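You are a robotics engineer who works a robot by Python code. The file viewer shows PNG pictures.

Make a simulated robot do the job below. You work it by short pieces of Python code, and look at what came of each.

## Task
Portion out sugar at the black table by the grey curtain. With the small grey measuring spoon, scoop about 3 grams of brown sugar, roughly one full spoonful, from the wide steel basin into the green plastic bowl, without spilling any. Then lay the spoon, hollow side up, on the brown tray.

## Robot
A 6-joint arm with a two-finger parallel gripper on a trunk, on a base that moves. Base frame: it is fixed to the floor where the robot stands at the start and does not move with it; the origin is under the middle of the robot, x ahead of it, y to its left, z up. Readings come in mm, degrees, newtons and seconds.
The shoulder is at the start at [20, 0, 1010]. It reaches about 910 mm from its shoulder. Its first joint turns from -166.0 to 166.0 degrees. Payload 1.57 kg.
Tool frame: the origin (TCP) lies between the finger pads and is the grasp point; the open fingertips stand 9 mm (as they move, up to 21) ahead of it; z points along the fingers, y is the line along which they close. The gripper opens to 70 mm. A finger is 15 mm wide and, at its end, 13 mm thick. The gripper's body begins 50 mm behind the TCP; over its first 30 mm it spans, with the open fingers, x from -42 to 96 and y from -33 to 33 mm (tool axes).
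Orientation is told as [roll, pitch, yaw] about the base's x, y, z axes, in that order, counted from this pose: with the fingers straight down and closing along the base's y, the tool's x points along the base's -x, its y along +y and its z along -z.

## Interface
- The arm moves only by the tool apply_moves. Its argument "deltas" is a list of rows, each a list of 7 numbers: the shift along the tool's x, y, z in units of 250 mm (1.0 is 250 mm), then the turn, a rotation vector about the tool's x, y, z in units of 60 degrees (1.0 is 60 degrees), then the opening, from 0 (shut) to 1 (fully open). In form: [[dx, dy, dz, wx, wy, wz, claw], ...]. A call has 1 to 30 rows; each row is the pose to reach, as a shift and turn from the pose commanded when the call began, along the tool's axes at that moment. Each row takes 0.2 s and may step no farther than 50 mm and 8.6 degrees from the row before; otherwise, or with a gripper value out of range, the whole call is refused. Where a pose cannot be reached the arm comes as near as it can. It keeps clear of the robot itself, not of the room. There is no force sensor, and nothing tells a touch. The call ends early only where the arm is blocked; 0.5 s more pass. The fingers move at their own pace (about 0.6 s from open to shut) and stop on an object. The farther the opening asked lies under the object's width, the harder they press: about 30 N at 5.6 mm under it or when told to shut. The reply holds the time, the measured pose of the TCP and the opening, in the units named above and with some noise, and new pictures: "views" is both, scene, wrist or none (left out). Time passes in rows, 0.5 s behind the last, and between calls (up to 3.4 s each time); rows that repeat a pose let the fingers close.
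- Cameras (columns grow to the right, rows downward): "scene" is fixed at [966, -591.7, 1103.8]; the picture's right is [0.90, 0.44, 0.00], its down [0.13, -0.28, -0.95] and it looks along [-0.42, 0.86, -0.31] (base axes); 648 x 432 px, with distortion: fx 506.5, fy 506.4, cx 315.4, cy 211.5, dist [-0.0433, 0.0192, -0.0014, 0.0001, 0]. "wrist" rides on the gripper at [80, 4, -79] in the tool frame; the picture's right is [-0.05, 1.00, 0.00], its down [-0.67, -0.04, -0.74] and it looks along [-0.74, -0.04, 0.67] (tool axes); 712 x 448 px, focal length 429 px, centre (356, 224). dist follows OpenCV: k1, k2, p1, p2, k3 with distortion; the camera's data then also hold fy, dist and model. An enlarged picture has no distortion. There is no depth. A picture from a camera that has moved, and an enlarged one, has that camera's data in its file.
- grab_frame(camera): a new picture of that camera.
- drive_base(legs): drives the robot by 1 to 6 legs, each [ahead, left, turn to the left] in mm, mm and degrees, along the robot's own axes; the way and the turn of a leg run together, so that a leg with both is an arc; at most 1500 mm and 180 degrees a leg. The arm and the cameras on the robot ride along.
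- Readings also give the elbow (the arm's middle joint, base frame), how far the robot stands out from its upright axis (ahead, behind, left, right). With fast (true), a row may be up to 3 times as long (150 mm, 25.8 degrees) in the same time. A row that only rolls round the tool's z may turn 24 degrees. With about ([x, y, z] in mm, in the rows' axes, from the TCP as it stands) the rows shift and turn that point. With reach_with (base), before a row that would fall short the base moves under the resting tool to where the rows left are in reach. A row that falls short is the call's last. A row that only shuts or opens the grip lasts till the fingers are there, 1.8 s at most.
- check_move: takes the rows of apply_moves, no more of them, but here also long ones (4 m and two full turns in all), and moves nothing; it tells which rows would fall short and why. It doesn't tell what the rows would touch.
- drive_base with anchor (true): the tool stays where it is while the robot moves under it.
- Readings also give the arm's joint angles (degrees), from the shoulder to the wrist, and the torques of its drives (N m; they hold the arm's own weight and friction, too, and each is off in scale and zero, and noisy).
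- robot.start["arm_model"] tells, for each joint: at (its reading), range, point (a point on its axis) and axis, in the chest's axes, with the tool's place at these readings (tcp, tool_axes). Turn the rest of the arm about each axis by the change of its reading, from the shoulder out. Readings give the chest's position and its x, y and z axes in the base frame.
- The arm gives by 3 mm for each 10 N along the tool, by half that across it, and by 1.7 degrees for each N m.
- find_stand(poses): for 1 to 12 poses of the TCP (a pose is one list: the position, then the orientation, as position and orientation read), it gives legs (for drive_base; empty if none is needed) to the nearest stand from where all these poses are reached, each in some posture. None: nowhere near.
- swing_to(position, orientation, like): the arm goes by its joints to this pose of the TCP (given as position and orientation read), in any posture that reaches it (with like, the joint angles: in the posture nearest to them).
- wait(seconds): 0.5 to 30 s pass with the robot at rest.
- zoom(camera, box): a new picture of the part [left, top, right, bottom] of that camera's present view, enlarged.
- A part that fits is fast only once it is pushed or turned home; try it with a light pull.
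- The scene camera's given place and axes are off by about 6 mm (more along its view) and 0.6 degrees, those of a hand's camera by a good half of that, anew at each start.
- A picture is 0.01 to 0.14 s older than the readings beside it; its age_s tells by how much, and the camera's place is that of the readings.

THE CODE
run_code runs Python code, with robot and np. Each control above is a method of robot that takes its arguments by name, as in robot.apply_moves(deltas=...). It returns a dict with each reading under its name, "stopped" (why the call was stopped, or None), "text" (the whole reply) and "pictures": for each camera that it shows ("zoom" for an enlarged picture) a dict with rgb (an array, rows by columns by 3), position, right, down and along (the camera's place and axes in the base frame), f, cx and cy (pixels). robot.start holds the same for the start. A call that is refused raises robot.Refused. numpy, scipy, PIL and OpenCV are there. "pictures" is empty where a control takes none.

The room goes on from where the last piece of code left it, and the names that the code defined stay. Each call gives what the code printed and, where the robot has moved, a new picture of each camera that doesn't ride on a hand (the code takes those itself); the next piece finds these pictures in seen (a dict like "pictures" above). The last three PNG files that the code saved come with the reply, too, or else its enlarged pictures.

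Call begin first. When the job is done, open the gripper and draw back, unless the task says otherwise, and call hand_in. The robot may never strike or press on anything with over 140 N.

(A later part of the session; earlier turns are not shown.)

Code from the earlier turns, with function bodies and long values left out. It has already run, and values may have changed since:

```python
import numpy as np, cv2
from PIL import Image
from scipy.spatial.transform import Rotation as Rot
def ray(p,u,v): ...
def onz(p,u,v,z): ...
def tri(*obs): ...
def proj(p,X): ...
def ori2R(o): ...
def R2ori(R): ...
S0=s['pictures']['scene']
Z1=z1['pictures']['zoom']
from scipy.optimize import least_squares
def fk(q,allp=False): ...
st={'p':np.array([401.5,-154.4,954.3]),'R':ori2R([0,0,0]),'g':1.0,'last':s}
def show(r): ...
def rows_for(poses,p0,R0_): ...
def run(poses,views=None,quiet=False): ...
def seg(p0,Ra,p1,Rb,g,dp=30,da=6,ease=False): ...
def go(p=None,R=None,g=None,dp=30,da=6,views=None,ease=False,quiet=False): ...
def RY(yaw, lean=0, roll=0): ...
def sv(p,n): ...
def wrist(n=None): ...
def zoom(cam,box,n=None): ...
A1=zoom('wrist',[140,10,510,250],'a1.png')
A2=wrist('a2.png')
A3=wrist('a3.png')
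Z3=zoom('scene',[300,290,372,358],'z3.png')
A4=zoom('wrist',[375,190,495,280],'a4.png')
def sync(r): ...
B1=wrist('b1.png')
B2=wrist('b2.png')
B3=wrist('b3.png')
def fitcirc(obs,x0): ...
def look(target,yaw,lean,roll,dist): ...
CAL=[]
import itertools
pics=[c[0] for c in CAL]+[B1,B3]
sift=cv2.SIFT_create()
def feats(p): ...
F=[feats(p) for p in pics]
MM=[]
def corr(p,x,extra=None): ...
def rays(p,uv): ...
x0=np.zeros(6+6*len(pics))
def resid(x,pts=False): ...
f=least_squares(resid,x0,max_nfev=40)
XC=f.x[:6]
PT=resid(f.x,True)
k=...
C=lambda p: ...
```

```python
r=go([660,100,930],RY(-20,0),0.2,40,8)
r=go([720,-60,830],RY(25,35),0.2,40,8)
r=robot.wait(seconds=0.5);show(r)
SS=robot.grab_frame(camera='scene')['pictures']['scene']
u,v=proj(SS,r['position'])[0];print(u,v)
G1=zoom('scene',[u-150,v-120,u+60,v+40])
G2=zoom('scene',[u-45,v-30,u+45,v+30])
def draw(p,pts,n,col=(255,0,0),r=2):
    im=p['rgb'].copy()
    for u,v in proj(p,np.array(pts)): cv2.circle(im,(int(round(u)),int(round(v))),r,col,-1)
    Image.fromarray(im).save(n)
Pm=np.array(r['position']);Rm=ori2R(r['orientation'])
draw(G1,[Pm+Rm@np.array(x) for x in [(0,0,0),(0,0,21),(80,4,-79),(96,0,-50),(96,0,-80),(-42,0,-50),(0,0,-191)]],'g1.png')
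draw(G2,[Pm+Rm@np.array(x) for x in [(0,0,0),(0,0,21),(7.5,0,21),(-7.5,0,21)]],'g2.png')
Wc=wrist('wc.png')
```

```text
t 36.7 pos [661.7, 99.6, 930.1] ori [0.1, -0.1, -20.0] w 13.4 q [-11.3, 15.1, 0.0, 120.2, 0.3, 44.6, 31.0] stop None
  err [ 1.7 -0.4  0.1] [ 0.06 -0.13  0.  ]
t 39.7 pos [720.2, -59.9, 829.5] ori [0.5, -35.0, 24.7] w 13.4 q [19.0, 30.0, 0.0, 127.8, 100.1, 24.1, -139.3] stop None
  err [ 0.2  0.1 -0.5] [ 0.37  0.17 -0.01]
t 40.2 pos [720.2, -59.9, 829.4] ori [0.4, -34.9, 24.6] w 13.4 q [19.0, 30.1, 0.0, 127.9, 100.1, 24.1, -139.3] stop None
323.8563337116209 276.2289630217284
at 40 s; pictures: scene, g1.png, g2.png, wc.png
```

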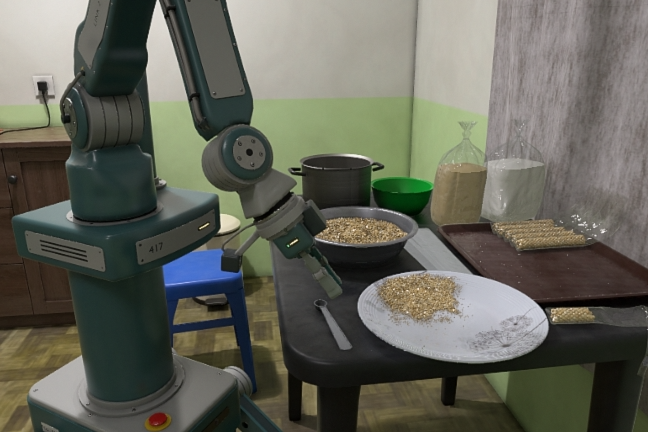

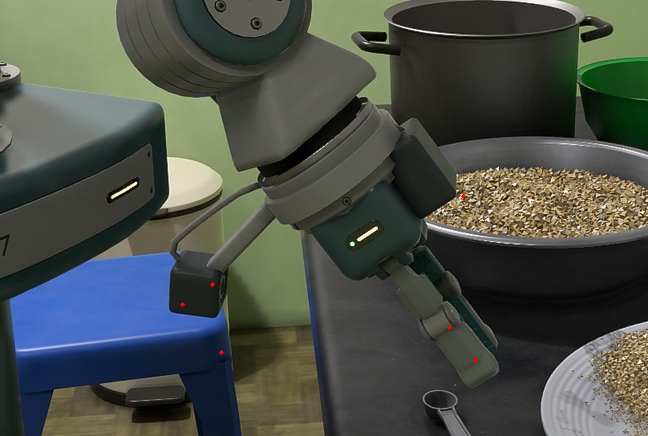

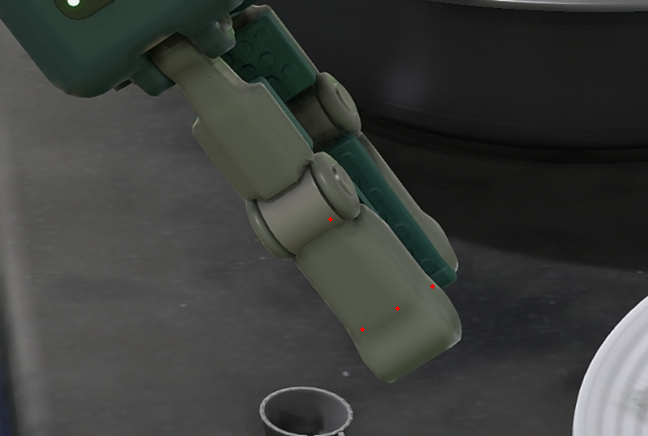

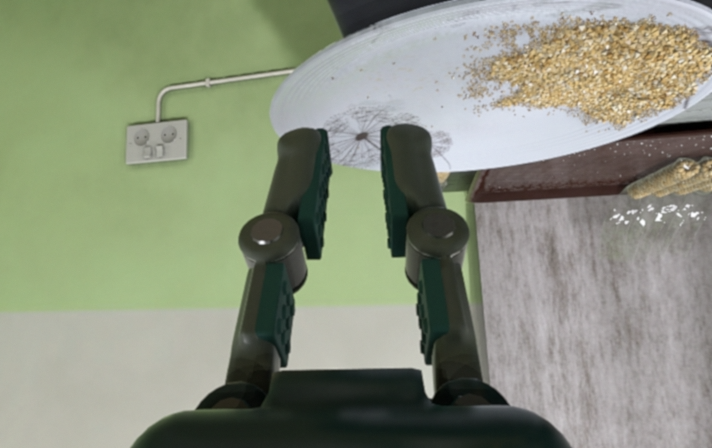

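```python
def chk(P):
    out=[]
    t=robot.check_move(deltas=rows_for(P[::max(1,int(np.ceil(len(P)/29)))]+[P[-1]],st['p'],st['R']))['text'];return t
# fingertip corner in the tool frame
Wcc=C(Wc)
for u,v in [(326,130),(383,128)]:
    o,d=ray(Wcc,u,v);o=Rm.T@(o-Pm);d=Rm.T@d;print(o+d*(7.5-o[0])/d[0])
P=seg(st['p'],st['R'],[660,-35,765],RY(41,25),1,25,6)
print(chk(P))
r=run(P);r=robot.wait(seconds=0.5)
D1=wrist('d1.png')
```

```text
[ 7.5  -7.36 17.  ]
[ 7.5   7.76 16.83]
every row is in reach
t 41.5 pos [662.0, -33.6, 764.9] ori [0.4, -25.1, 40.7] w 70.3 q [17.1, 36.0, 0.0, 131.6, 93.1, 21.3, -148.9] stop None
  err [ 2.   1.4 -0.1] [ 0.34  0.16 -0.13]
at 42 s; pictures: scene, d1.png
```

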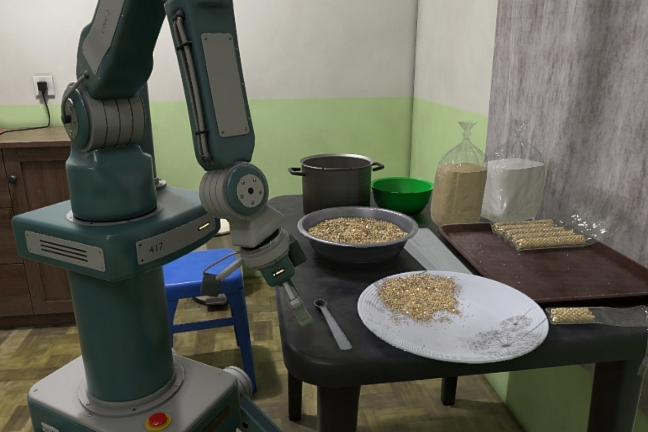

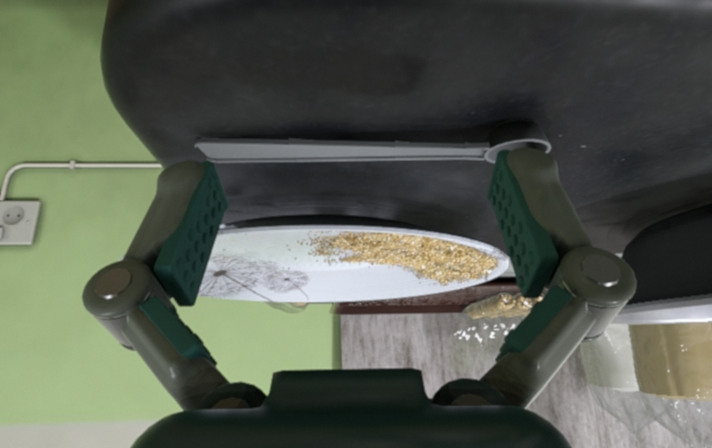

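```python
Pm=np.array(r['position']);Rm=ori2R(r['orientation'])
for u,v in [(210,162),(499,151)]:
    o,d=ray(C(D1),u,v);o=Rm.T@(o-Pm);d=Rm.T@d;print(o+d*(7.5-o[0])/d[0])
D1z=zoom('wrist',[180,50,560,290])
r=go([630,5,755],RY(41,30),1,25,6);r=robot.wait(seconds=0.5)
D2=wrist()
u,v=proj(C(D2),[659,45,727])[0]
D2z=zoom('wrist',[u-80,v-45,u+60,v+45])
D3z=zoom('wrist',[u-330,v-120,u+50,v+120])
def bright(a,gm=0.6): return (255*(a/255.)**gm).astype(np.uint8)
for p,n in [(D1z,'d1z.png'),(D2z,'d2z.png'),(D3z,'d3z.png')]: Image.fromarray(bright(p['rgb'])).save(n)
```

```text
[  7.5  -35.89   8.36]
[ 7.5  39.01  8.4 ]
t 43.6 pos [631.3, 5.0, 755.4] ori [0.1, -30.1, 40.8] w 70.3 q [14.2, 37.0, 0.0, 139.2, 118.8, 28.1, -173.2] stop None
  err [1.3 0.  0.4] [ 0.13 -0.02 -0.15]
at 44 s; pictures: scene, d1z.png, d2z.png, d3z.png
```

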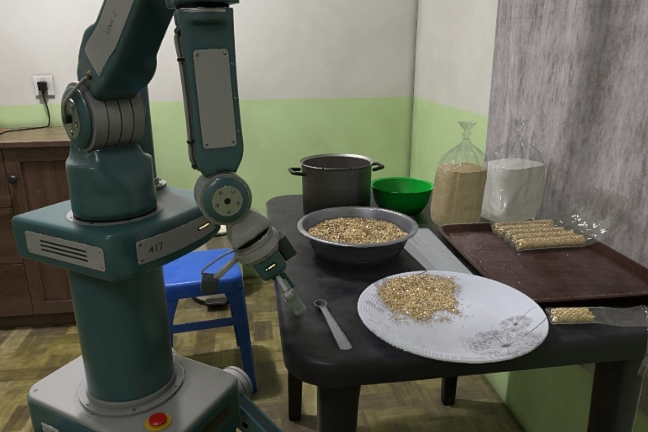

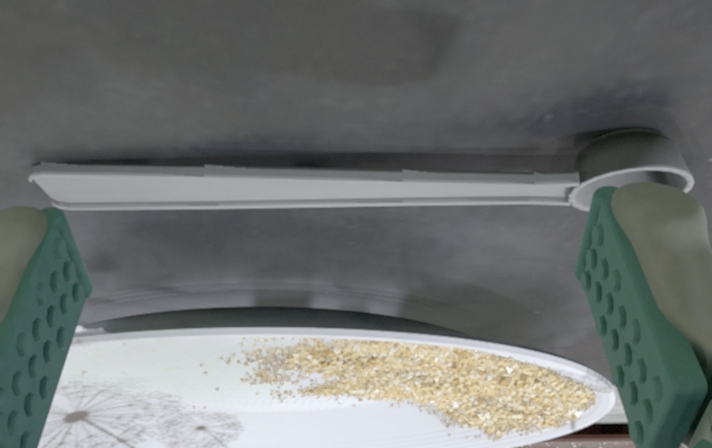

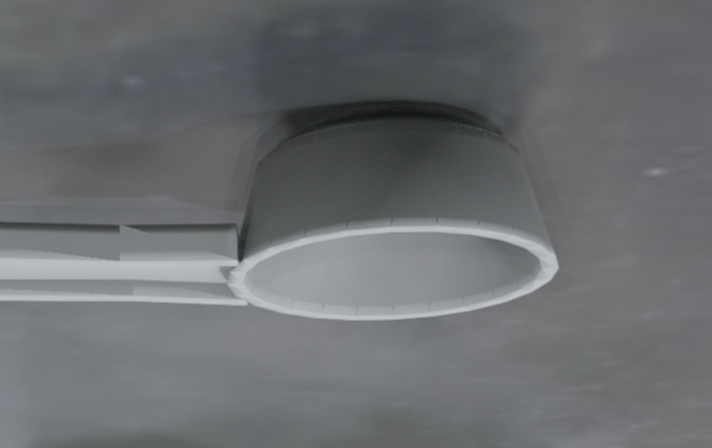

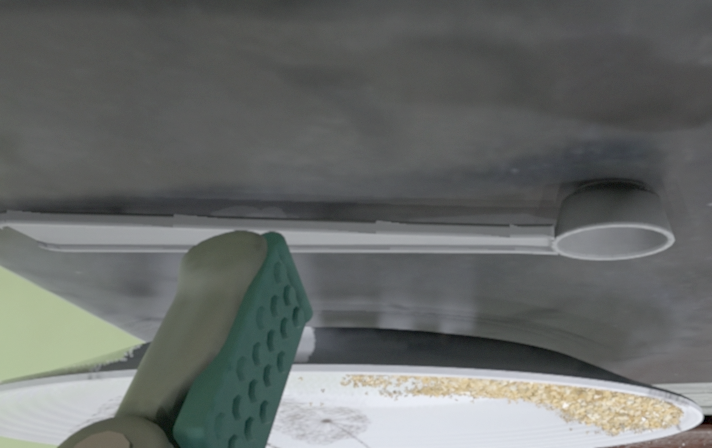

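```python
def fitrim(obs,x0):
    def res(x):
        n=np.array([x[4],x[5],1]);n/=np.linalg.norm(n);out=[]
        for p,pts in obs:
            for u,v in pts:
                o,d=ray(p,u,v);X=o+d*((x[:3]-o)@n)/(d@n);out.append((np.linalg.norm(X-x[:3])-x[3]))
        return out
    f=least_squares(res,x0);return f.x,np.round(f.fun,1)
print(fitrim([(C(D2z),[(228,282),(559,265),(400,219),(380,320),(290,236),(500,229),(290,313),(490,306)]),
 (C(A4),[(268,280),(456,262),(360,177),(362,380),(296,352),(430,350),(295,205),(428,200)]),
 (C(A1),[(336,394),(391,394),(363,424)]),(C(D1z),[(694,183),(630,168),(569,196)])],[659,45,731,10,0,0]))
print(fitrim([(C(D2z),[(228,282),(559,265),(400,219),(380,320),(290,236),(500,229),(290,313),(490,306)]),(C(D1z),[(694,183),(630,168),(569,196)])],[659,45,731,10,0,0]))
print('corner near',tri((C(D1z),30,178),(C(A1),351,30),(C(A2),165,20)))
print('corner far',tri((C(D1z),60,208),(C(A1),301,34),(C(A2),130,22)))
print('neck near',tri((C(D2z),236,260),(C(A4),405,182)),'far',tri((C(D2z),244,303),(C(A4),317,188)))
print('speck',tri((C(D2z),657,172),(C(A1),311,323)),tri((C(D2z),657,172),(C(A4),271,411)),tri((C(D2z),657,172),(C(A3),399,294)),tri((C(D2z),133,82),(C(A4),466,82)),tri((C(D2z),133,82),(C(D1z),547,118)))
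print('facet',tri((C(D1z),205,165),(C(D3z),174,215)),tri((C(D1z),403,171),(C(D3z),376,221)))
```

```text
(array([658.7 ,  44.2 , 731.08,  11.31,   0.  ,  -0.01]), array([ 2.1,  0.1,  0. , -0.4,  0.9, -0.5,  0.9, -0.7, -1.3, -1.6,  0.1,
        1. , -0.2,  0.2, -0.1, -0.6, -0.6, -1.6,  0. ,  2.1,  0.2, -0.3]))
(array([654.83,  39.45, 733.25,  11.76,   0.03,   0.02]), array([ 0.4, -0.1,  0.5, -0. ,  0.4, -0.2,  0. , -0.1,  0.3, -1. , -0.4]))
corner near (array([736.3 , -51.23, 723.23]), [0.2, 0.4, 0.6])
corner far (array([748.52, -40.36, 722.5 ]), [0.2, 0.2, 0.4])
neck near (array([663.37,  32.63, 731.34]), [0.9, 0.9]) far (array([670.08,  38.73, 731.58]), [0.9, 0.9])
speck (array([673.74,  58.8 , 709.44]), [22.4, 22.4]) (array([651.21,  65.68, 720.71]), [0.5, 0.5]) (array([654.62,  77.87, 719.96]), [6.7, 6.7]) (array([661.64,  22.31, 720.64]), [0.9, 0.9]) (array([656.9 ,  17.87, 723.45]), [0.2, 0.2])
facet (array([704.15, -27.98, 726.87]), [0.2, 0.2]) (array([679.74,   1.94, 729.4 ]), [0.3, 0.3])
at 44 s; pictures: none, as the robot has not moved
```

```python
SB=np.array([658.7,44.2,731.2]);SE=np.array([743.5,-47.1,723.0])
ax=(SB-SE)[:2];ax/=np.linalg.norm(ax);YAW0=np.degrees(np.arctan2(ax[1],ax[0]));print(YAW0)
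A0=38
PG=np.array([*(SE[:2]+ax*46.5),739.8]);RG=RY(YAW0,A0);print(PG)
r=go([665,-10,810],RY(50,10),1,25,6)
P=seg(st['p'],st['R'],[700,-10,810],RY(100,15),0.45,25,6)+seg([700,-10,810],RY(100,15),PG+[0,0,25],RG,0.45,20,6)
print(chk(P))
r=run(P);r=robot.wait(seconds=0.5);show(r)
E1=wrist()
Image.fromarray(bright(E1['rgb'])).save('e1.png')
draw(C(E1),[SB,SE,[*(SE[:2]+ax*52),727]],'e1d.png')
```

```text
132.8861239401288
[711.85 -13.03 739.8 ]
t 45.4 pos [665.3, -10.2, 809.9] ori [0.2, -10.3, 49.7] w 70.3 q [8.1, 28.7, 0.0, 126.9, 25.8, 20.8, -81.9] stop None
  err [ 0.3 -0.2 -0.1] [ 0.36 -0.04 -0.26]
every row is in reach
t 49.6 pos [712.0, -12.3, 764.6] ori [0.1, -38.0, 132.6] w 32.0 q [12.3, 54.0, 0.0, 92.1, 22.3, 68.2, -159.9] stop None
  err [ 0.15  0.73 -0.2 ] [-0.05  0.06 -0.22]
t 50.1 pos [712.0, -12.3, 764.6] ori [0.1, -38.0, 132.6] w 32.0 q [12.3, 54.0, 0.0, 92.1, 22.3, 68.2, -159.9] stop None
at 50 s; pictures: scene, e1.png, e1d.png
```

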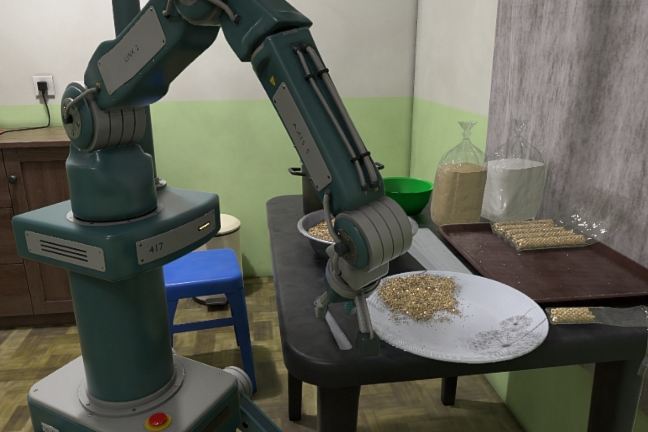

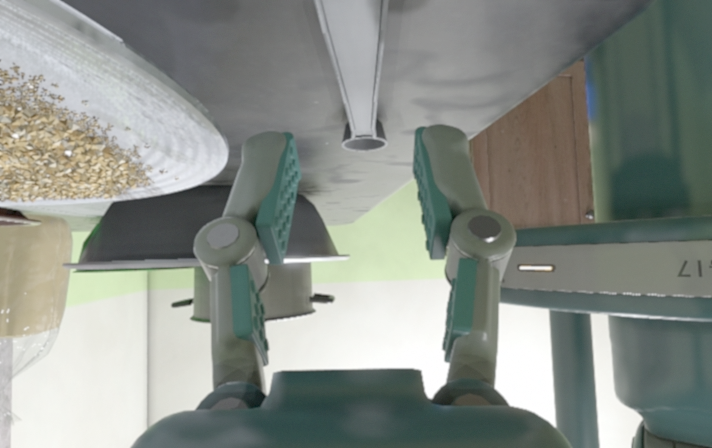

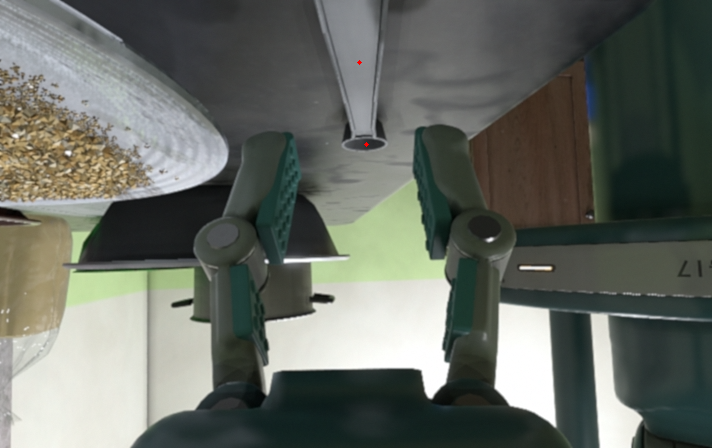

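```python
off=np.array([0.3,-0.1,0.2])
RG=RY(YAW0+0.2,A0)
r=go(PG+off+[0,0,4],RG,0.33,5,3);r=robot.wait(seconds=0.5);show(r)
E2=zoom('wrist',[270,60,440,200])
Image.fromarray(bright(E2['rgb'])).save('e2.png')
r=go(PG+off,RG,0.33,2,3);r=robot.wait(seconds=0.5);show(r)
E3=zoom('wrist',[270,60,440,200])
E3b=dict(C(E3));E3b['rgb']=bright(E3['rgb'])
nx=np.array([-ax[1],ax[0]])
draw(E3b,[[*(SE[:2]+ax*51+nx*k),z] for k in (-11,-7,7,11) for z in (720.5,726.8)],'e3.png')
print(r['joint torques'])
```

```text
t 51.6 pos [713.9, -12.3, 743.7] ori [-0.3, -38.1, 133.2] w 22.9 q [12.3, 56.6, 0.0, 91.1, 22.6, 66.7, -161.0] stop None
  err [ 1.75  0.83 -0.3 ] [ 0.23 -0.1  -0.07]
t 52.1 pos [713.8, -12.2, 744.0] ori [-0.3, -38.1, 133.2] w 22.9 q [12.3, 56.5, 0.0, 91.1, 22.6, 66.8, -161.0] stop None
t 52.7 pos [713.6, -12.1, 741.0] ori [-0.3, -38.1, 133.2] w 22.9 q [12.3, 57.0, 0.0, 90.8, 22.6, 66.6, -161.1] stop None
  err [1.45 1.03 1.  ] [ 0.23 -0.1  -0.07]
t 53.2 pos [713.6, -12.1, 741.0] ori [-0.2, -38.1, 133.1] w 22.9 q [12.3, 57.0, 0.0, 90.8, 22.5, 66.7, -161.0] stop None
[-0.05, -14.04, 0.35, -4.88, 0.12, 0.4, -0.14]
at 53 s; pictures: scene, e2.png, e3.png
```

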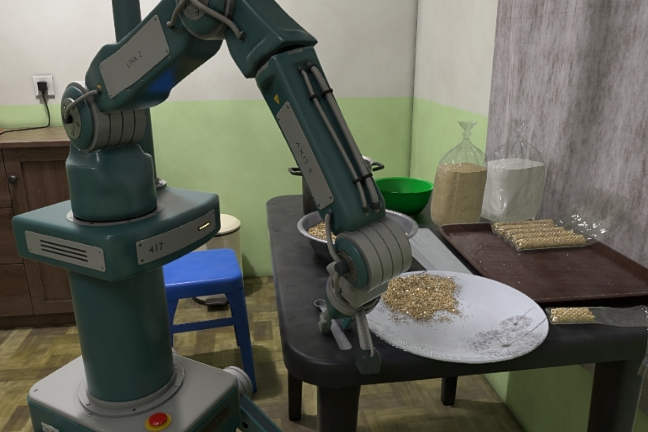

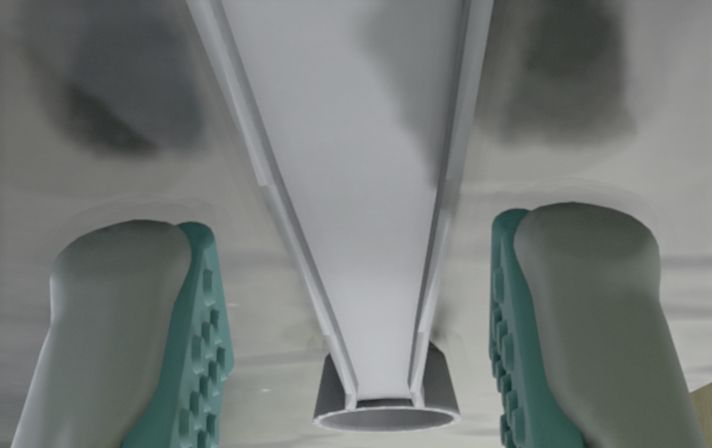

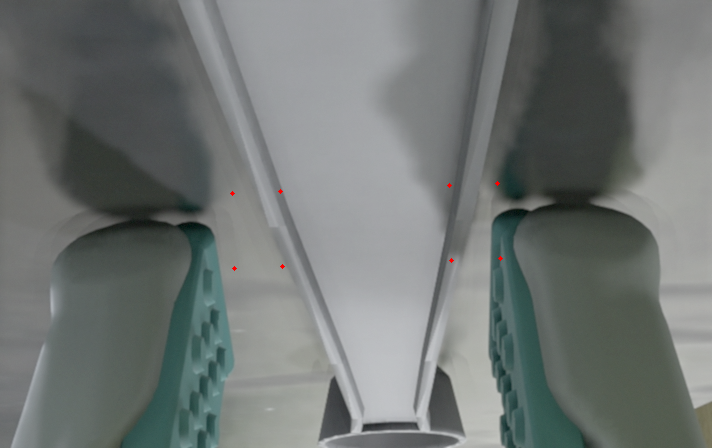

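```python
r=go(st['p']+[0,0,3],RG,0.33,3,3,quiet=True)
r=go(PG+off+[-1.2,-1.0,3],RG,0.33,3,3,quiet=True)
r=go(PG+off+[-1.2,-1.0,1.8],RG,0.33,2,3);r=robot.wait(seconds=0.5);show(r)
E4=zoom('wrist',[270,60,440,200]);Image.fromarray(bright(E4['rgb'])).save('e4.png')
```

```text
t 54.9 pos [711.7, -13.1, 740.8] ori [-0.3, -38.1, 133.1] w 22.9 q [12.4, 56.8, 0.0, 91.2, 22.6, 66.5, -161.2] stop None
  err [ 0.75  1.03 -1.  ] [ 0.23 -0.1  -0.17]
t 55.4 pos [711.7, -13.2, 740.8] ori [-0.3, -38.1, 133.1] w 22.9 q [12.4, 56.8, 0.0, 91.2, 22.6, 66.5, -161.2] stop None
at 55 s; pictures: scene, e4.png
```

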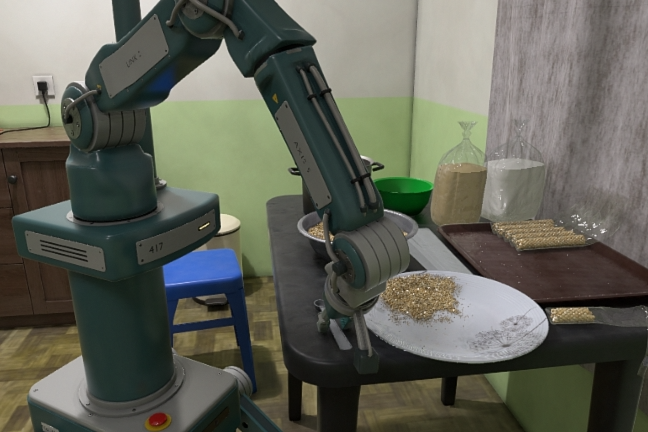

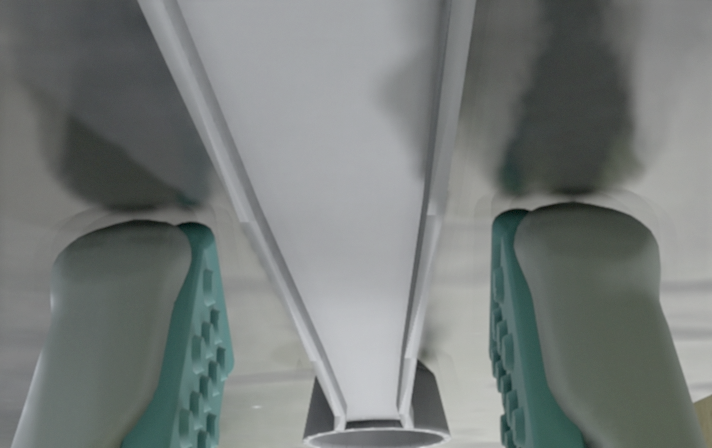

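```python
p=st['p']+[0.4,0.35,0.2]
r=run([(p,RG,g) for g in (0.27,0.22,0.17,0.12,0.06,0,0,0)]);
E5=zoom('wrist',[270,60,440,200]);Image.fromarray(bright(E5['rgb'])).save('e5.png')
PGm=np.array(r['position']);RGm=ori2R(r['orientation'])
r=go(p+[0,0,30],RG,0,6,3);r=robot.wait(seconds=0.5);show(r)
E6=zoom('wrist',[270,60,440,200]);Image.fromarray(bright(E6['rgb'])).save('e6.png')
u,v=proj(SS,r['position'])[0]
Z5=zoom('scene',[u-60,v-40,u+60,v+40],'z5.png')
```

```text
t 57.5 pos [712.2, -12.3, 742.0] ori [0.0, -38.4, 133.0] w 13.6 q [12.3, 56.9, 0.0, 90.9, 22.4, 66.9, -160.9] stop None
  err [0.85 1.48 0.  ] [ 0.29  0.27 -0.09]
t 58.9 pos [712.5, -11.8, 771.3] ori [0.0, -38.4, 133.0] w 13.6 q [12.3, 53.2, 0.0, 92.2, 22.1, 69.0, -159.9] stop None
  err [ 1.15  1.98 -0.7 ] [ 0.29  0.27 -0.09]
t 59.4 pos [712.5, -11.8, 771.1] ori [0.0, -38.4, 133.0] w 13.6 q [12.3, 53.2, 0.0, 92.2, 22.1, 69.0, -160.0] stop None
at 59 s; pictures: scene, e5.png, e6.png, z5.png
```

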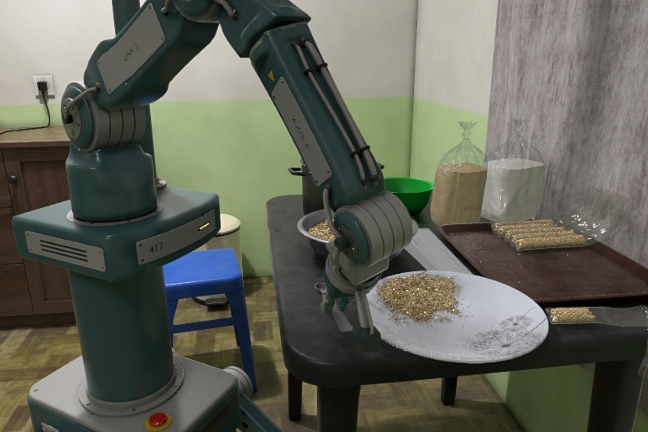

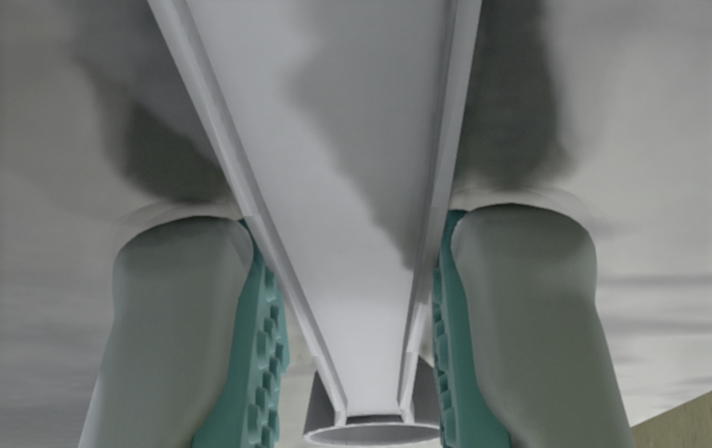

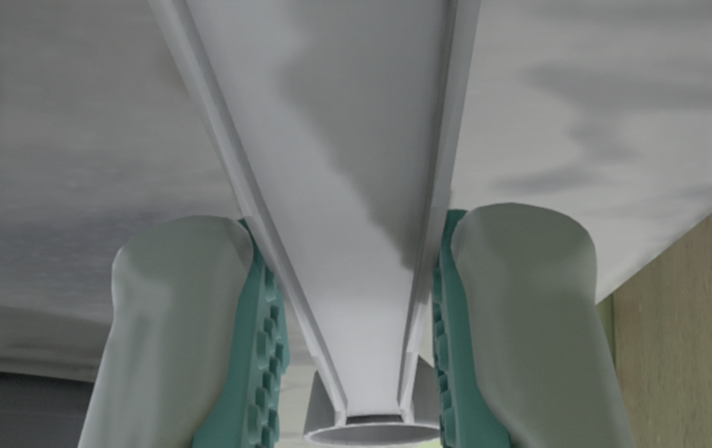

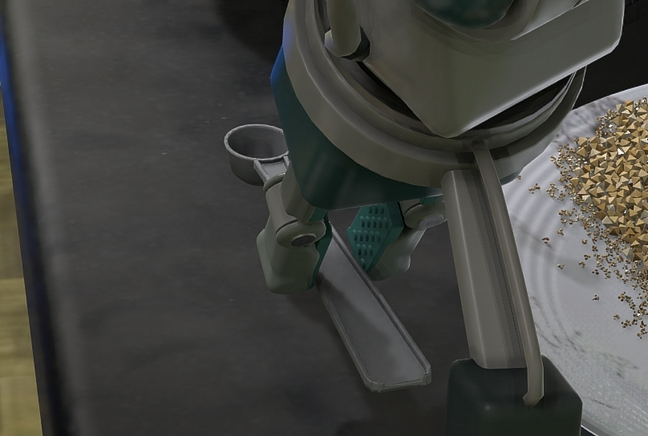

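```python
Xc=onz(C(E5),373,433,731.2);print(Xc)
cupT=RGm.T@(SB-PGm);print(cupT, RGm.T@(Xc-PGm))
o,d=ray(C(E6),374,434);Pm=np.array(r['position']);Rm=ori2R(r['orientation']);o=Rm.T@(o-Pm);d=Rm.T@d
cupT=o+d*((cupT-o)@d);print(cupT)
nT=RGm.T@np.array([0,0,1.]);print(nT)
# scene camera correction from known things
def circ_res(p,pts,c): return [np.hypot(*(onz(p,u,v,c[2])[:2]-c[:2]))-c[3] for u,v in pts]
def sres(x):
    e=list((proj(corr(Z3,x),SB)[0]-[225,83])/6)+list((proj(corr(Z3,x),[736.3,-51.2,723.2])[0]-[353,381])/6)+list((proj(corr(Z3,x),[748.5,-40.4,722.8])[0]-[425,369])/6)
    e+=list((proj(corr(Z1,x),[873,239,731])[0]*0))
    th=np.radians(np.arange(0,360,1.));cc=proj(corr(Z1,x),np.stack([620.5+119.7*np.cos(th),288.5+119.7*np.sin(th),0*th+785],1))
    e+=[(cc[:,0].min()-112)/3,(cc[:,0].max()-463)/3,(cc[:,1].min()-222)/5,(cc[:,1].max()-338)/5]
    e+=list((proj(corr(G1,x),np.array([720.2,-59.9,829.4])+ori2R([0.4,-34.9,24.6])@np.array([77,4,-76]))[0]-[226,287])/6)
    return np.array(e+list(x[:3]/6)+list(x[3:]/.6))
f=least_squares(sres,np.zeros(6));XS=f.x;print(XS,f.fun)
CS=lambda p:corr(p,XS)
def ring(c,n=360):
    th=np.linspace(0,2*np.pi,n,endpoint=False);return np.stack([c[0]+c[3]*np.cos(th),c[1]+c[3]*np.sin(th),0*th+c[2]],1)
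def fitring(obs,x0):
    def res(c):
        out=[]
        for p,pts in obs:
            q=proj(p,ring(c,3000))
            for uv in pts:
                dd=np.linalg.norm(q-uv,axis=1);k=dd.argmin();t=q[(k+1)%3000]-q[k-1];t/=np.linalg.norm(t)
                out.append((t[0]*(uv[1]-q[k,1])-t[1]*(uv[0]-q[k,0]))/p['f']*np.linalg.norm(np.array(c[:3])-p['position']))
        return out
    f=least_squares(res,x0);return f.x,np.round(f.fun,1)
print('green',fitring([(C(B2),[(297,272),(396,179),(396,363),(325,332),(330,203),(470,332),(460,200)]),(CS(Z1),[(508,161),(416,137),(420,185),(326,154)])],[620,596,780,80]))
print('pot',fitring([(C(B2),[(477,170),(500,85),(570,10),(640,290),(700,275)]),(CS(Z1),[(119,92),(333,92),(225,69),(225,114)])],[489,497,850,90]))
print('pothandle',tri((C(B2),453,243),(CS(Z1),350,99)),tri((C(B2),492,286),(CS(Z1),340,96)),onz(C(B2),453,243,835),onz(C(B2),492,286,835))
print('bag',[onz(C(B2),u,v,840) for u,v in [(297,220),(280,270),(240,320),(260,170)]])
print(onz(CS(S0),467,122,960),onz(CS(S0),462,165,850))
```

```text
[658.15  47.04 731.2 ]
[-54.27   0.59  56.79] [-56.19  -0.94  58.32]
[-55.32  -0.17  55.75]
[-0.62  0.   -0.78]
[ 1.53  3.78 -5.83  0.57 -0.62 -0.25] [-0.63 -0.27  0.06  0.29  0.27  0.73  0.    0.   -0.81  0.29 -0.7  -1.36
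  1.31  0.33  0.26  0.63 -0.97  0.95 -1.03 -0.42]
green (array([619.31, 590.38, 792.4 ,  79.29]), array([ 0.3,  0.4,  1.3, -1.4,  0.8,  0.3, -0.8, -1.1,  1.7,  0.6, -0.7]))
pot (array([486.24, 486.73, 859.98,  88.6 ]), array([ 1.4,  0.3, -0.5, -1.8,  1.9, -0.3, -1.4,  0.8,  0.4]))
pothandle (array([581.23, 538.61, 851.37]), [5.7, 5.7]) (array([556.57, 573.45, 845.26]), [2.4, 2.4]) [583.47 546.55 835.  ] [555.9  579.23 835.  ]
bag [array([685.99, 525.11, 840.  ]), array([700.69, 560.23, 840.  ]), array([733.07, 597.89, 840.  ]), array([706.5 , 491.31, 840.  ])]
[767.68 563.88 960.  ] [754.22 623.84 850.  ]
at 59 s; pictures: none, as the robot has not moved
```

```python
cupT=np.array([-55.3,-0.2,55.8]);AL=38.4
def SP(cup,yaw,pitch,roll=0):
    Rs=Rot.from_euler('z',yaw,degrees=True).as_matrix()@Rot.from_euler('y',pitch,degrees=True).as_matrix()@Rot.from_euler('x',roll,degrees=True).as_matrix()
    R=Rs@RY(0,AL);return np.array(cup,float)-R@cupT,R
def chest():
    r=st['last'];return np.array(r['chest position']),np.array(r['chest axes']).T
def ik(p,R,q0,shift=(0,0,0)):
    cp,cR=chest();cp=cp+shift;pl=cR.T@(p-cp);Rl=cR.T@R
    def res(x):
        P,T=fk([x[0],x[1],0,*x[2:]]);return np.concatenate([P-pl,Rot.from_matrix(T@Rl.T).as_rotvec()*300])
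    f=least_squares(res,[q0[0],q0[1],*q0[3:]]);q=np.array([f.x[0],f.x[1],0,*f.x[2:]])
    return q,np.linalg.norm(f.fun),[cp+cR@a for a in fk(q,True)[2]]
endT=RGm.T@(SE-PGm)
SPH={'fing':[(0,y*13,10,9) for y in(-1,1)]+[(0,y*15,-10,11) for y in(-1,1)]+[(0,y*17,-30,11) for y in(-1,1)],
 'body':[(0,15,-68,27),(0,-15,-68,27),(-28,10,-68,20),(-28,-10,-68,20),(-28,0,-90,22),(0,0,-105,42),(0,0,-140,45),(0,0,-191,55)],
 'cam':[(88,4,-88,20),(60,0,-100,14)],
 'spoon':[(*(cupT+(endT-cupT)*t),6+3*t) for t in np.linspace(.15,1,7)]}
def cyl(X,c,r,top):
    a=np.hypot(X[0]-c[0],X[1]-c[1])-r;b=X[2]-top
    return np.hypot(max(a,0),max(b,0))+min(max(a,b),0)
def torus(X,c): return np.hypot(np.hypot(X[0]-c[0],X[1]-c[1])-c[3],X[2]-c[2])-3
def caps(X,a,b,r):
    a=np.array(a,float);b=np.array(b,float);t=np.clip((X-a)@(b-a)/((b-a)@(b-a)),0,1);return np.linalg.norm(X-a-t*(b-a))-r
OBS={'pot':lambda X:cyl(X,(486,487),93,862),'poth':lambda X:min(caps(X,(582,541,848),(557,575,848),7),caps(X,(582,541,848),(555,520,848),7)),
 'bag':lambda X:min(cyl(X,(760,545),78,870),cyl(X,(765,555),40,975)),'green':lambda X:torus(X,(619,590,792,77)),'basin':lambda X:torus(X,(620.5,288.5,785,116)),'table':lambda X:X[2]-722}
def clear(p,R,pts=None):
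    best=(1e9,)
    L=[(k,p+R@np.array(x[:3]),x[3]) for k,v in SPH.items() for x in v]
    if pts is not None: L+=[('fore',pts[5]+(pts[3]-pts[5])*t,50) for t in (.15,.3,.5)]
    for k,X,rr in L:
        for o,fn in OBS.items():
            d=fn(X)-rr
            if d<best[0]: best=(round(float(d)),k,o)
    return best
def keypath(keys,da=5,dp=10):
    out=[]
    for a,b in zip(keys[:-1],keys[1:]):
        a=np.array(a,float);b=np.array(b,float)
        n=int(np.ceil(max(np.linalg.norm(b[3:]-a[3:])/da,np.linalg.norm(b[:3]-a[:3])/dp,1)))
        out+=[a+(b-a)*t for t in np.arange(1,n+1)/n]
    return out
def test(ks,q,shift=(0,0,0)):
    for k in ks:
        p,R=SP(k[:3],*k[3:]);q,e,pts=ik(p,R,q,shift)
        print(np.round(k).astype(int),np.round(q).astype(int),round(e,1),clear(p,R,pts))
    return q
keys=[[620,300,810,90,0],[626,590,812,90,0],[628,594,785,85,40],[630,596,780,60,65],[630,596,780,-20,75],[628,596,775,-65,90],[626,596,775,-72,115],[626,596,795,-72,130]]
q=test([np.array(keys[0])]+keypath(keys,15,80),[-30,40,0,100,20,50,-70])
```

```text
[620 300 810  90   0] [ -13   32    0  130   80   38 -150] 0.0 (4, 'spoon', 'basin')
[622 372 810  90   0] [ -24   34    0  125   85   35 -145] 0.0 (26, 'cam', 'basin')
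[623 445 811  90   0] [ -32   36    0  119   87   32 -137] 0.0 (14, 'spoon', 'basin')
[624 518 812  90   0] [ -40   40    0  110   84   29 -127] 0.0 (8, 'spoon', 'basin')
[626 590 812  90   0] [ -46   45    0   99   77   27 -113] 0.0 (5, 'spoon', 'green')
[627 591 803  88  13] [-49  45   0  92  35  28 -69] 0.0 (13, 'spoon', 'green')
[627 593 794  87  27] [-52  48   0  82  10  41 -41] 0.0 (12, 'fing', 'poth')
[628 594 785  85  40] [-55  54   0  67  -1  60 -29] 0.0 (9, 'fing', 'poth')
[629 595 783  77  48] [-57  60   0  55  -4  74 -19] 0.0 (10, 'fing', 'poth')
[629 595 782  68  57] [-58  71   0  34  -3  93 -10] 0.0 (12, 'spoon', 'poth')
[630 596 780  60  65] [-58  83   0  12  -1 110  -3] 20.6 (17, 'spoon', 'poth')
[630 596 780  47  67] [-56  83   0  12   5 111  10] 26.0 (17, 'spoon', 'poth')
[630 596 780  33  68] [-55  83   0  12  11 110  23] 28.0 (19, 'spoon', 'poth')
[630 596 780  20  70] [-54  83   0  12  18 109  36] 25.9 (12, 'body', 'bag')
[630 596 780   7  72] [-52  83   0  12  24 106  48] 19.5 (-4, 'body', 'bag')
[630 596 780  -7  73] [-51  84   0  12  30 102  59] 8.6 (-15, 'body', 'bag')
[630 596 780 -20  75] [-49  76   0  28  34  90  65] 0.0 (-19, 'body', 'bag')
[630 596 779 -31  79] [-48  70   0  42  40  81  68] 0.0 (-27, 'body', 'bag')
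[629 596 778 -42  82] [-46  65   0  54  47  71  69] 0.0 (-27, 'body', 'bag')
[628 596 776 -54  86] [-45  60   0  65  57  61  67] 0.0 (-10, 'body', 'bag')
[628 596 775 -65  90] [-45  56   0  75  68  52  63] 0.0 (-7, 'body', 'bag')
[627 596 775 -68 102] [-42  57   0  81  86  58  48] 0.0 (-12, 'body', 'bag')
[626 596 775 -72 115] [-40  60   0  85 100  67  35] 0.0 (-7, 'body', 'bag')
[626 596 795 -72 130] [-38  65   0  84 108  82  29] 0.0 (-2, 'body', 'bag')
at 59 s; pictures: none, as the robot has not moved
```

```python
print(onz(CS(S0),163,403,0),onz(CS(S0),252,391,0),onz(CS(S0),295,420,0),onz(CS(S0),340,400,690))
print('wheels',onz(C(A2),578,125,50),onz(C(A2),412,275,50))
keys=[[630,300,820,90,0],[630,450,820,90,0],[628,590,818,90,0],[626,594,800,95,25],[624,596,785,115,55],[622,596,780,140,80],[620,596,778,150,105],[620,596,780,150,125],[620,596,790,150,140]]
for sh in [(30,55,0)]:
    q=test([np.array(keys[0])]+keypath(keys,12,80),[-30,40,0,100,20,50,-70],np.array(sh))
```

```text
[-107.4   431.26    0.  ] [120.87 619.58   0.  ] [322.81 558.2    0.  ] [ 760.99 -107.8   690.  ]
wheels [ 229.6  -243.13   50.  ] [259.86 227.54  50.  ]
[630 300 820  90   0] [  -5   28    0  135   74   40 -154] 0.0 (13, 'spoon', 'basin')
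[630 375 820  90   0] [ -17   29    0  133   83   37 -150] 0.0 (36, 'cam', 'basin')
[630 450 820  90   0] [ -28   31    0  127   89   33 -144] 0.0 (22, 'spoon', 'basin')
[629 520 819  90   0] [ -36   35    0  120   90   30 -137] 0.0 (14, 'spoon', 'basin')
[628 590 818  90   0] [ -43   39    0  112   88   27 -127] 0.0 (10, 'spoon', 'green')
[627 591 812  92   8] [ -45   38    0  107   60   25 -100] 0.0 (15, 'spoon', 'green')
[627 593 806  93  17] [-48  39   0 102  35  28 -75] 0.0 (20, 'spoon', 'green')
[626 594 800  95  25] [-50  40   0  96  17  35 -58] 0.0 (21, 'fing', 'poth')
[626 594 796 100  32] [-52  43   0  90   6  44 -53] 0.0 (19, 'fing', 'bag')
[625 595 792 105  40] [-54  46   0  83  -2  52 -50] 0.0 (18, 'fing', 'bag')
[624 596 789 110  48] [-56  49   0  77  -9  60 -49] 0.0 (18, 'fing', 'bag')
[624 596 785 115  55] [-59  52   0  71 -15  67 -49] 0.0 (21, 'spoon', 'bag')
[623 596 783 123  63] [-62  55   0  66 -23  72 -52] 0.0 (21, 'spoon', 'bag')
[623 596 782 132  72] [-65  57   0  64 -31  75 -54] 0.0 (27, 'spoon', 'bag')
[622 596 780 140  80] [-68  58   0  65 -41  76 -55] 0.0 (35, 'fing', 'poth')
[621 596 779 143  88] [-71  60   0  65 -48  80 -52] 0.0 (30, 'fing', 'poth')
[621 596 779 147  97] [-74  63   0  64 -55  83 -50] 0.0 (24, 'fing', 'poth')
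[620 596 778 150 105] [-76  65   0  65 -62  87 -48] 0.0 (18, 'fing', 'poth')
[620 596 779 150 115] [-78  70   0  60 -68  94 -46] 0.0 (17, 'fing', 'poth')
[620 596 780 150 125] [-80  76   0  55 -74 102 -46] 0.0 (22, 'fing', 'poth')
[620 596 785 150 132] [-80  81   0  51 -80 108 -48] 0.0 (23, 'fing', 'poth')
[620 596 790 150 140] [-80  85   0  46 -86 113 -50] 0.0 (11, 'fore', 'pot')
at 59 s; pictures: none, as the robot has not moved
```

```python
r=go(st['p']+[0,0,70],st['R'],0,20,6,quiet=True)
p,R=SP([690,150,860],95,10)
r=go(p,R,0,25,6)
r=robot.drive_base(legs=[[25,55,0]]);print(r['text']);sync(r)
def spgo(keys,da=5,dp=15,hold=0,quiet=False,check=True):
    P=[(*SP(k[:3],*k[3:]),0) for k in keypath(keys,da,dp)]
    P=P+[P[-1]]*hold
    if check:
        t=chk(P)
        if 'every row' not in t: print(t);raise RuntimeError('reach')
    r=run(P,quiet=quiet);st['k']=list(keys[-1]);return r
def cupnow(r=None):
    r=r or st['last'];return np.array(r['position'])+ori2R(r['orientation'])@cupT
p,R=SP([640,300,860],90,5);r=go(p,R,0,25,6)
r=spgo([[640,300,860,90,5],[630,450,830,90,0],[628,590,822,90,0]],5,25);print(cupnow())
u,v=proj(CS(S0),cupnow())[0]
Z=zoom('scene',[u-75,v-60,u+75,v+40]);draw(CS(Z),[cupnow()]+list(ring((619,590,792,79),24)),'z.png')
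Wp=wrist();draw(C(Wp),[cupnow()]+list(ring((619,590,792,79),24)),'w.png')
```

```text
t 62.5 pos [695.8, 76.4, 883.0] ori [-0.1, -28.3, 95.1] w 13.6 q [4.2, 27.3, 0.0, 115.3, 38.4, 49.2, -128.1] stop None
  err [-0.55  1.32  0.22] [-0.09 -0.1   0.05]
t: 64.0
position: [721.5, 147.4, 883.1]
orientation: [0.1, -27.9, 95.0]
width: 13.6
joint angles: [4.2, 27.3, 0.0, 115.4, 38.4, 49.3, -128.0]
joint torques: [2.11, -11.62, 0.82, -7.7, 0.4, 0.29, -0.12]
elbow: [479.4, 63.8, 1315.2]
robot x, y, heading: [263.3, 78.2, 0.2]
stands out: [527.0, 368.0, 331.0, 330.0]
chest position: [263.6, 92.0, 1008.3]
chest axes: [[1.0, -0.0027, -0.0013], [0.0027, 0.9999, -0.0115], [0.0013, 0.0114, 0.9999]]
!! t: 65.6
position: [639.1, 214.6, 876.4]
orientation: [0.1, -33.8, 90.0]
width: 13.6
joint angles: [-4.1, 20.0, 0.0, 132.7, 58.2, 41.0, -135.9]
joint torques: [0.1, -9.97, 0.79, -6.57, 0.35, 0.61, -0.17]
elbow: [442.7, 93.7, 1336.7]
joints allow a turn about the tool's z of: [300.0, -30.0]
robot x, y, heading: [261.7, 77.7, -0.1]
stands out: [438.0, 367.0, 330.0, 331.0]
chest position: [262.9, 82.9, 1008.4]
chest axes: [[1.0, -0.0027, -0.001], [0.0027, 1.0, -0.0023], [0.001, 0.0023, 1.0]]
Traceback (most recent call last):
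  File "code25", line 15, in <module>
    p,R=SP([640,300,860],90,5);r=go(p,R,0,25,6)
                                 ~~^^^^^^^^^^^^
  File "code3", line 53, in go
    return run(seg(st['p'],st['R'],p,R,g,dp,da,ease),views,quiet)
  File "code3", line 40, in run
    print('!!',r['text']);st['p']=np.array(r['position']);st['R']=ori2R(r['orientation']);raise RuntimeError('short')
                                                                                          ^^^^^^^^^^^^^^^^^^^^^^^^^^^
RuntimeError: short
at 66 s; pictures: scene
```

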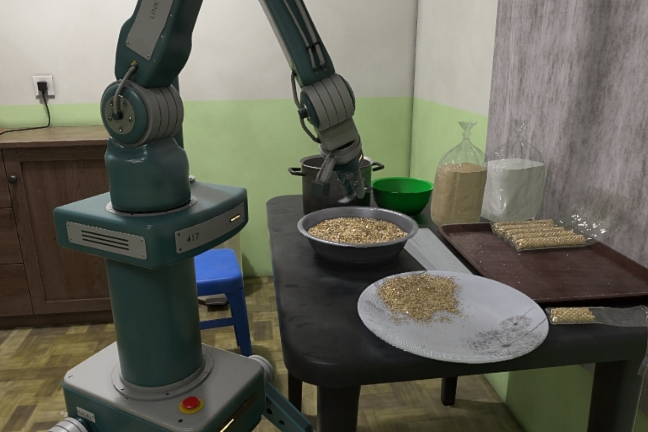

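```python
r=robot.wait(seconds=2);show(r);print(r['chest position']);sync(r)
def spgo(keys,da=5,dp=15,hold=0,quiet=False,check=True):
    P=[(*SP(k[:3],*k[3:]),0) for k in keypath(keys,da,dp)]
    P=P+[P[-1]]*hold
    if check:
        t=chk(P)
        if 'every row' not in t: print(t);raise RuntimeError('reach')
    r=run(P,quiet=quiet);st['k']=list(keys[-1]);return r
def cupnow(r=None):
    r=r or st['last'];return np.array(r['position'])+ori2R(r['orientation'])@cupT
p,R=SP([640,300,860],90,5);r=go(p,R,0,25,6)
r=spgo([[640,300,860,90,5],[630,450,830,90,0],[628,590,824,90,0]],5,25);r=robot.wait(seconds=1);print(cupnow(r))
u,v=proj(CS(S0),cupnow())[0]
Z=zoom('scene',[u-75,v-60,u+75,v+40]);draw(CS(Z),[cupnow()]+list(ring((619,590,792,79),24)),'z.png')
Wp=wrist();draw(C(Wp),[cupnow()]+list(ring((619,590,792,79),24)),'w.png')
```

```text
t 67.6 pos [639.3, 215.0, 876.2] ori [0.1, -33.8, 90.1] w 13.6 q [-4.4, 20.0, 0.0, 132.7, 58.3, 40.8, -135.7] stop None
[263.7, 80.4, 1009.1]
t 69.0 pos [639.7, 222.9, 876.2] ori [-0.2, -33.3, 90.0] w 13.6 q [-5.9, 19.9, 0.0, 132.5, 58.6, 39.9, -134.6] stop None
  err [-0.1  -0.22  0.06] [-0.1  -0.17 -0.11]
t 72.0 pos [627.2, 512.5, 832.7] ori [0.0, -38.2, 90.0] w 13.6 q [-42.2, 37.3, 0.0, 112.2, 85.2, 27.5, -125.6] stop None
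  err [-0.6   0.5  -0.68] [-0.2  0.   0. ]
[629.7  588.46 823.35]
at 73 s; pictures: scene, z.png, w.png
```

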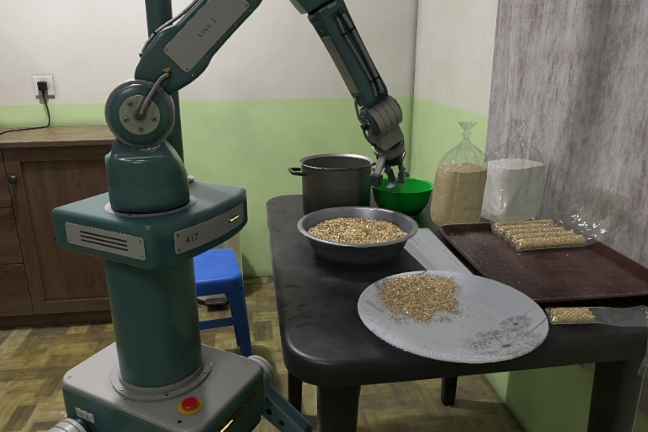

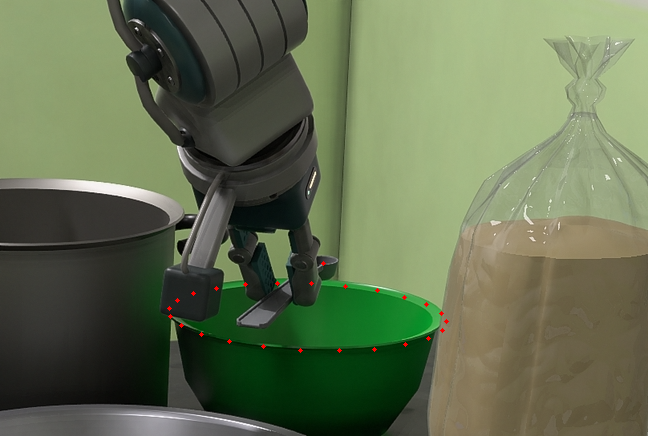

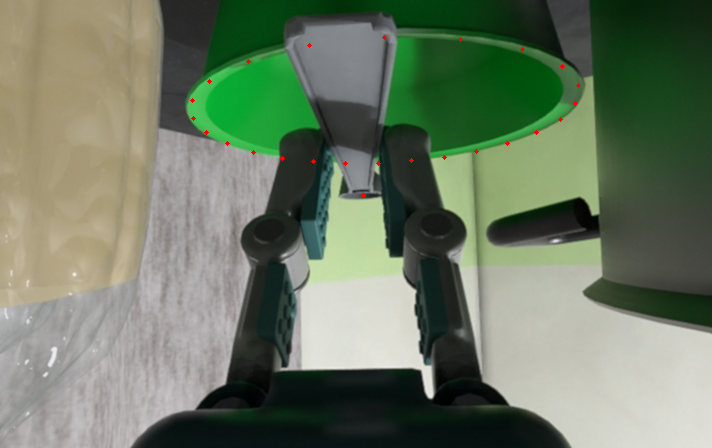

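```python
print(tri((C(Wp),497,236),(C(B2),460,243)))
def sview(box=None,n=None):
    u,v=proj(CS(S0),cupnow())[0]
    return zoom('scene',box or [u-75,v-60,u+75,v+40],n)
ims=[]
r=spgo([[628,590,824,90,0],[625,592,802,95,25],[623,594,786,115,55]],4,10,hold=1);print(cupnow())
ims+= [sview([300,80,500,215])['rgb'],wrist()['rgb']]
r=spgo([[623,594,786,115,55],[622,594,780,138,80],[621,594,778,146,100]],4,10,hold=1);print(cupnow())
ims+= [sview([300,80,500,215])['rgb'],wrist()['rgb']]
def grid(ims,n,nc=2,sz=(712,448)):
    ims=[cv2.resize(i,sz) for i in ims]
    while len(ims)%nc: ims.append(ims[0]*0)
    Image.fromarray(np.vstack([np.hstack(ims[i:i+nc]) for i in range(0,len(ims),nc)])).save(n)
grid(ims,'g.png')
```

```text
(array([581.86, 543.38, 844.3 ]), [1.1, 1.1])
t 76.8 pos [640.1, 561.3, 856.9] ori [-0.2, 16.7, 114.7] w 13.6 q [-57.9, 50.6, 0.0, 73.2, -15.4, 65.9, -49.5] stop None
  err [1.62 0.97 1.63] [-0.01 -0.22 -0.24]
[625.03 595.02 787.56]
t 80.1 pos [604.9, 606.4, 853.9] ori [-0.1, 61.5, 145.7] w 13.6 q [-73.8, 62.9, 0.0, 65.5, -57.2, 84.9, -48.3] stop None
  err [ 2.9  -0.17  0.72] [ 0.1   0.06 -0.21]
[623.78 593.88 778.68]
at 80 s; pictures: scene, g.png
```

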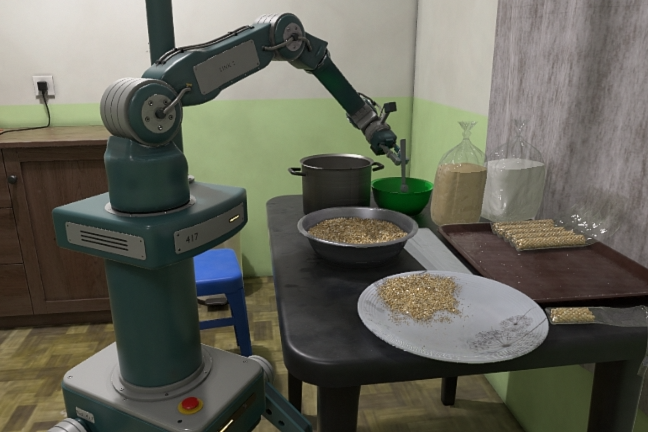

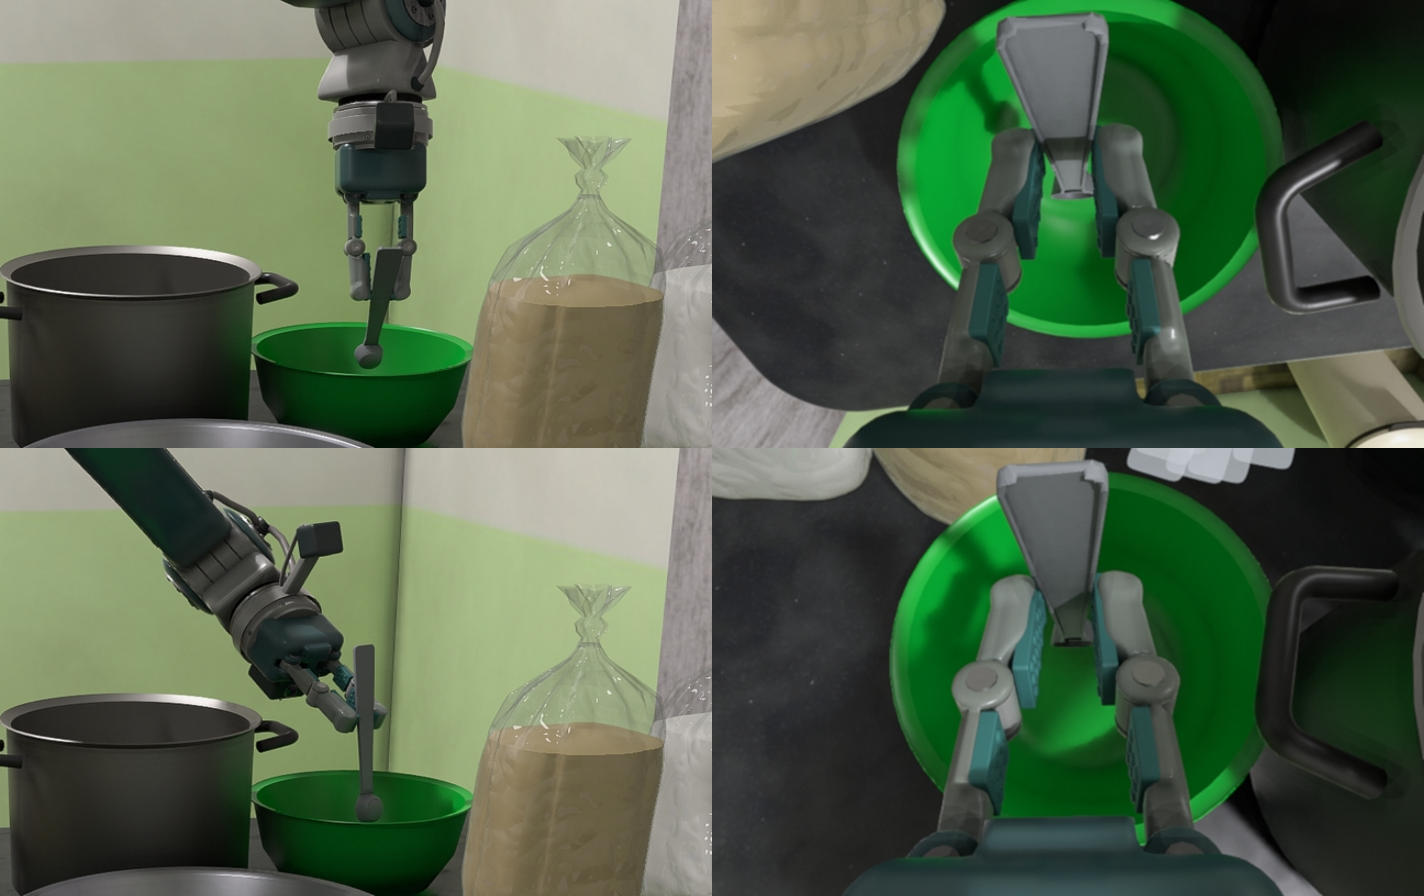

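```python
r=spgo([[621,594,778,146,100],[619,594,780,148,130]],4,10,hold=1);print(cupnow())
ims=[sview([300,80,500,215])['rgb'],wrist()['rgb']]
r=spgo([[619,594,780,148,130],[621,594,780,146,100],[622,594,782,138,80],[623,594,790,115,55],[625,592,810,95,25],[628,590,835,90,5],[630,450,840,90,5],[630,290,830,85,30]],6,25,hold=1);print(cupnow())
ims+=[sview()['rgb'],wrist()['rgb']]
grid(ims,'g.png')
Zs=zoom('wrist',[290,130,430,260],'zs.png')
```

```text
t 82.2 pos [571.2, 625.2, 834.9] ori [-173.2, 88.4, -25.7] w 13.6 q [-79.0, 79.0, 0.0, 52.5, -76.7, 106.8, -46.5] stop None
  err [0.92 0.99 1.18] [ 0.17 -0.09 -0.5 ]
[619.74 594.73 781.17]
t 91.2 pos [625.2, 227.7, 879.0] ori [-0.1, -8.2, 84.9] w 13.6 q [-19.4, 15.4, 0.0, 131.7, 15.0, 30.1, -78.4] stop None
  err [0.88 0.3  1.88] [-0.21 -0.08 -0.11]
[631.07 290.12 831.66]
at 91 s; pictures: scene, g.png, zs.png
```

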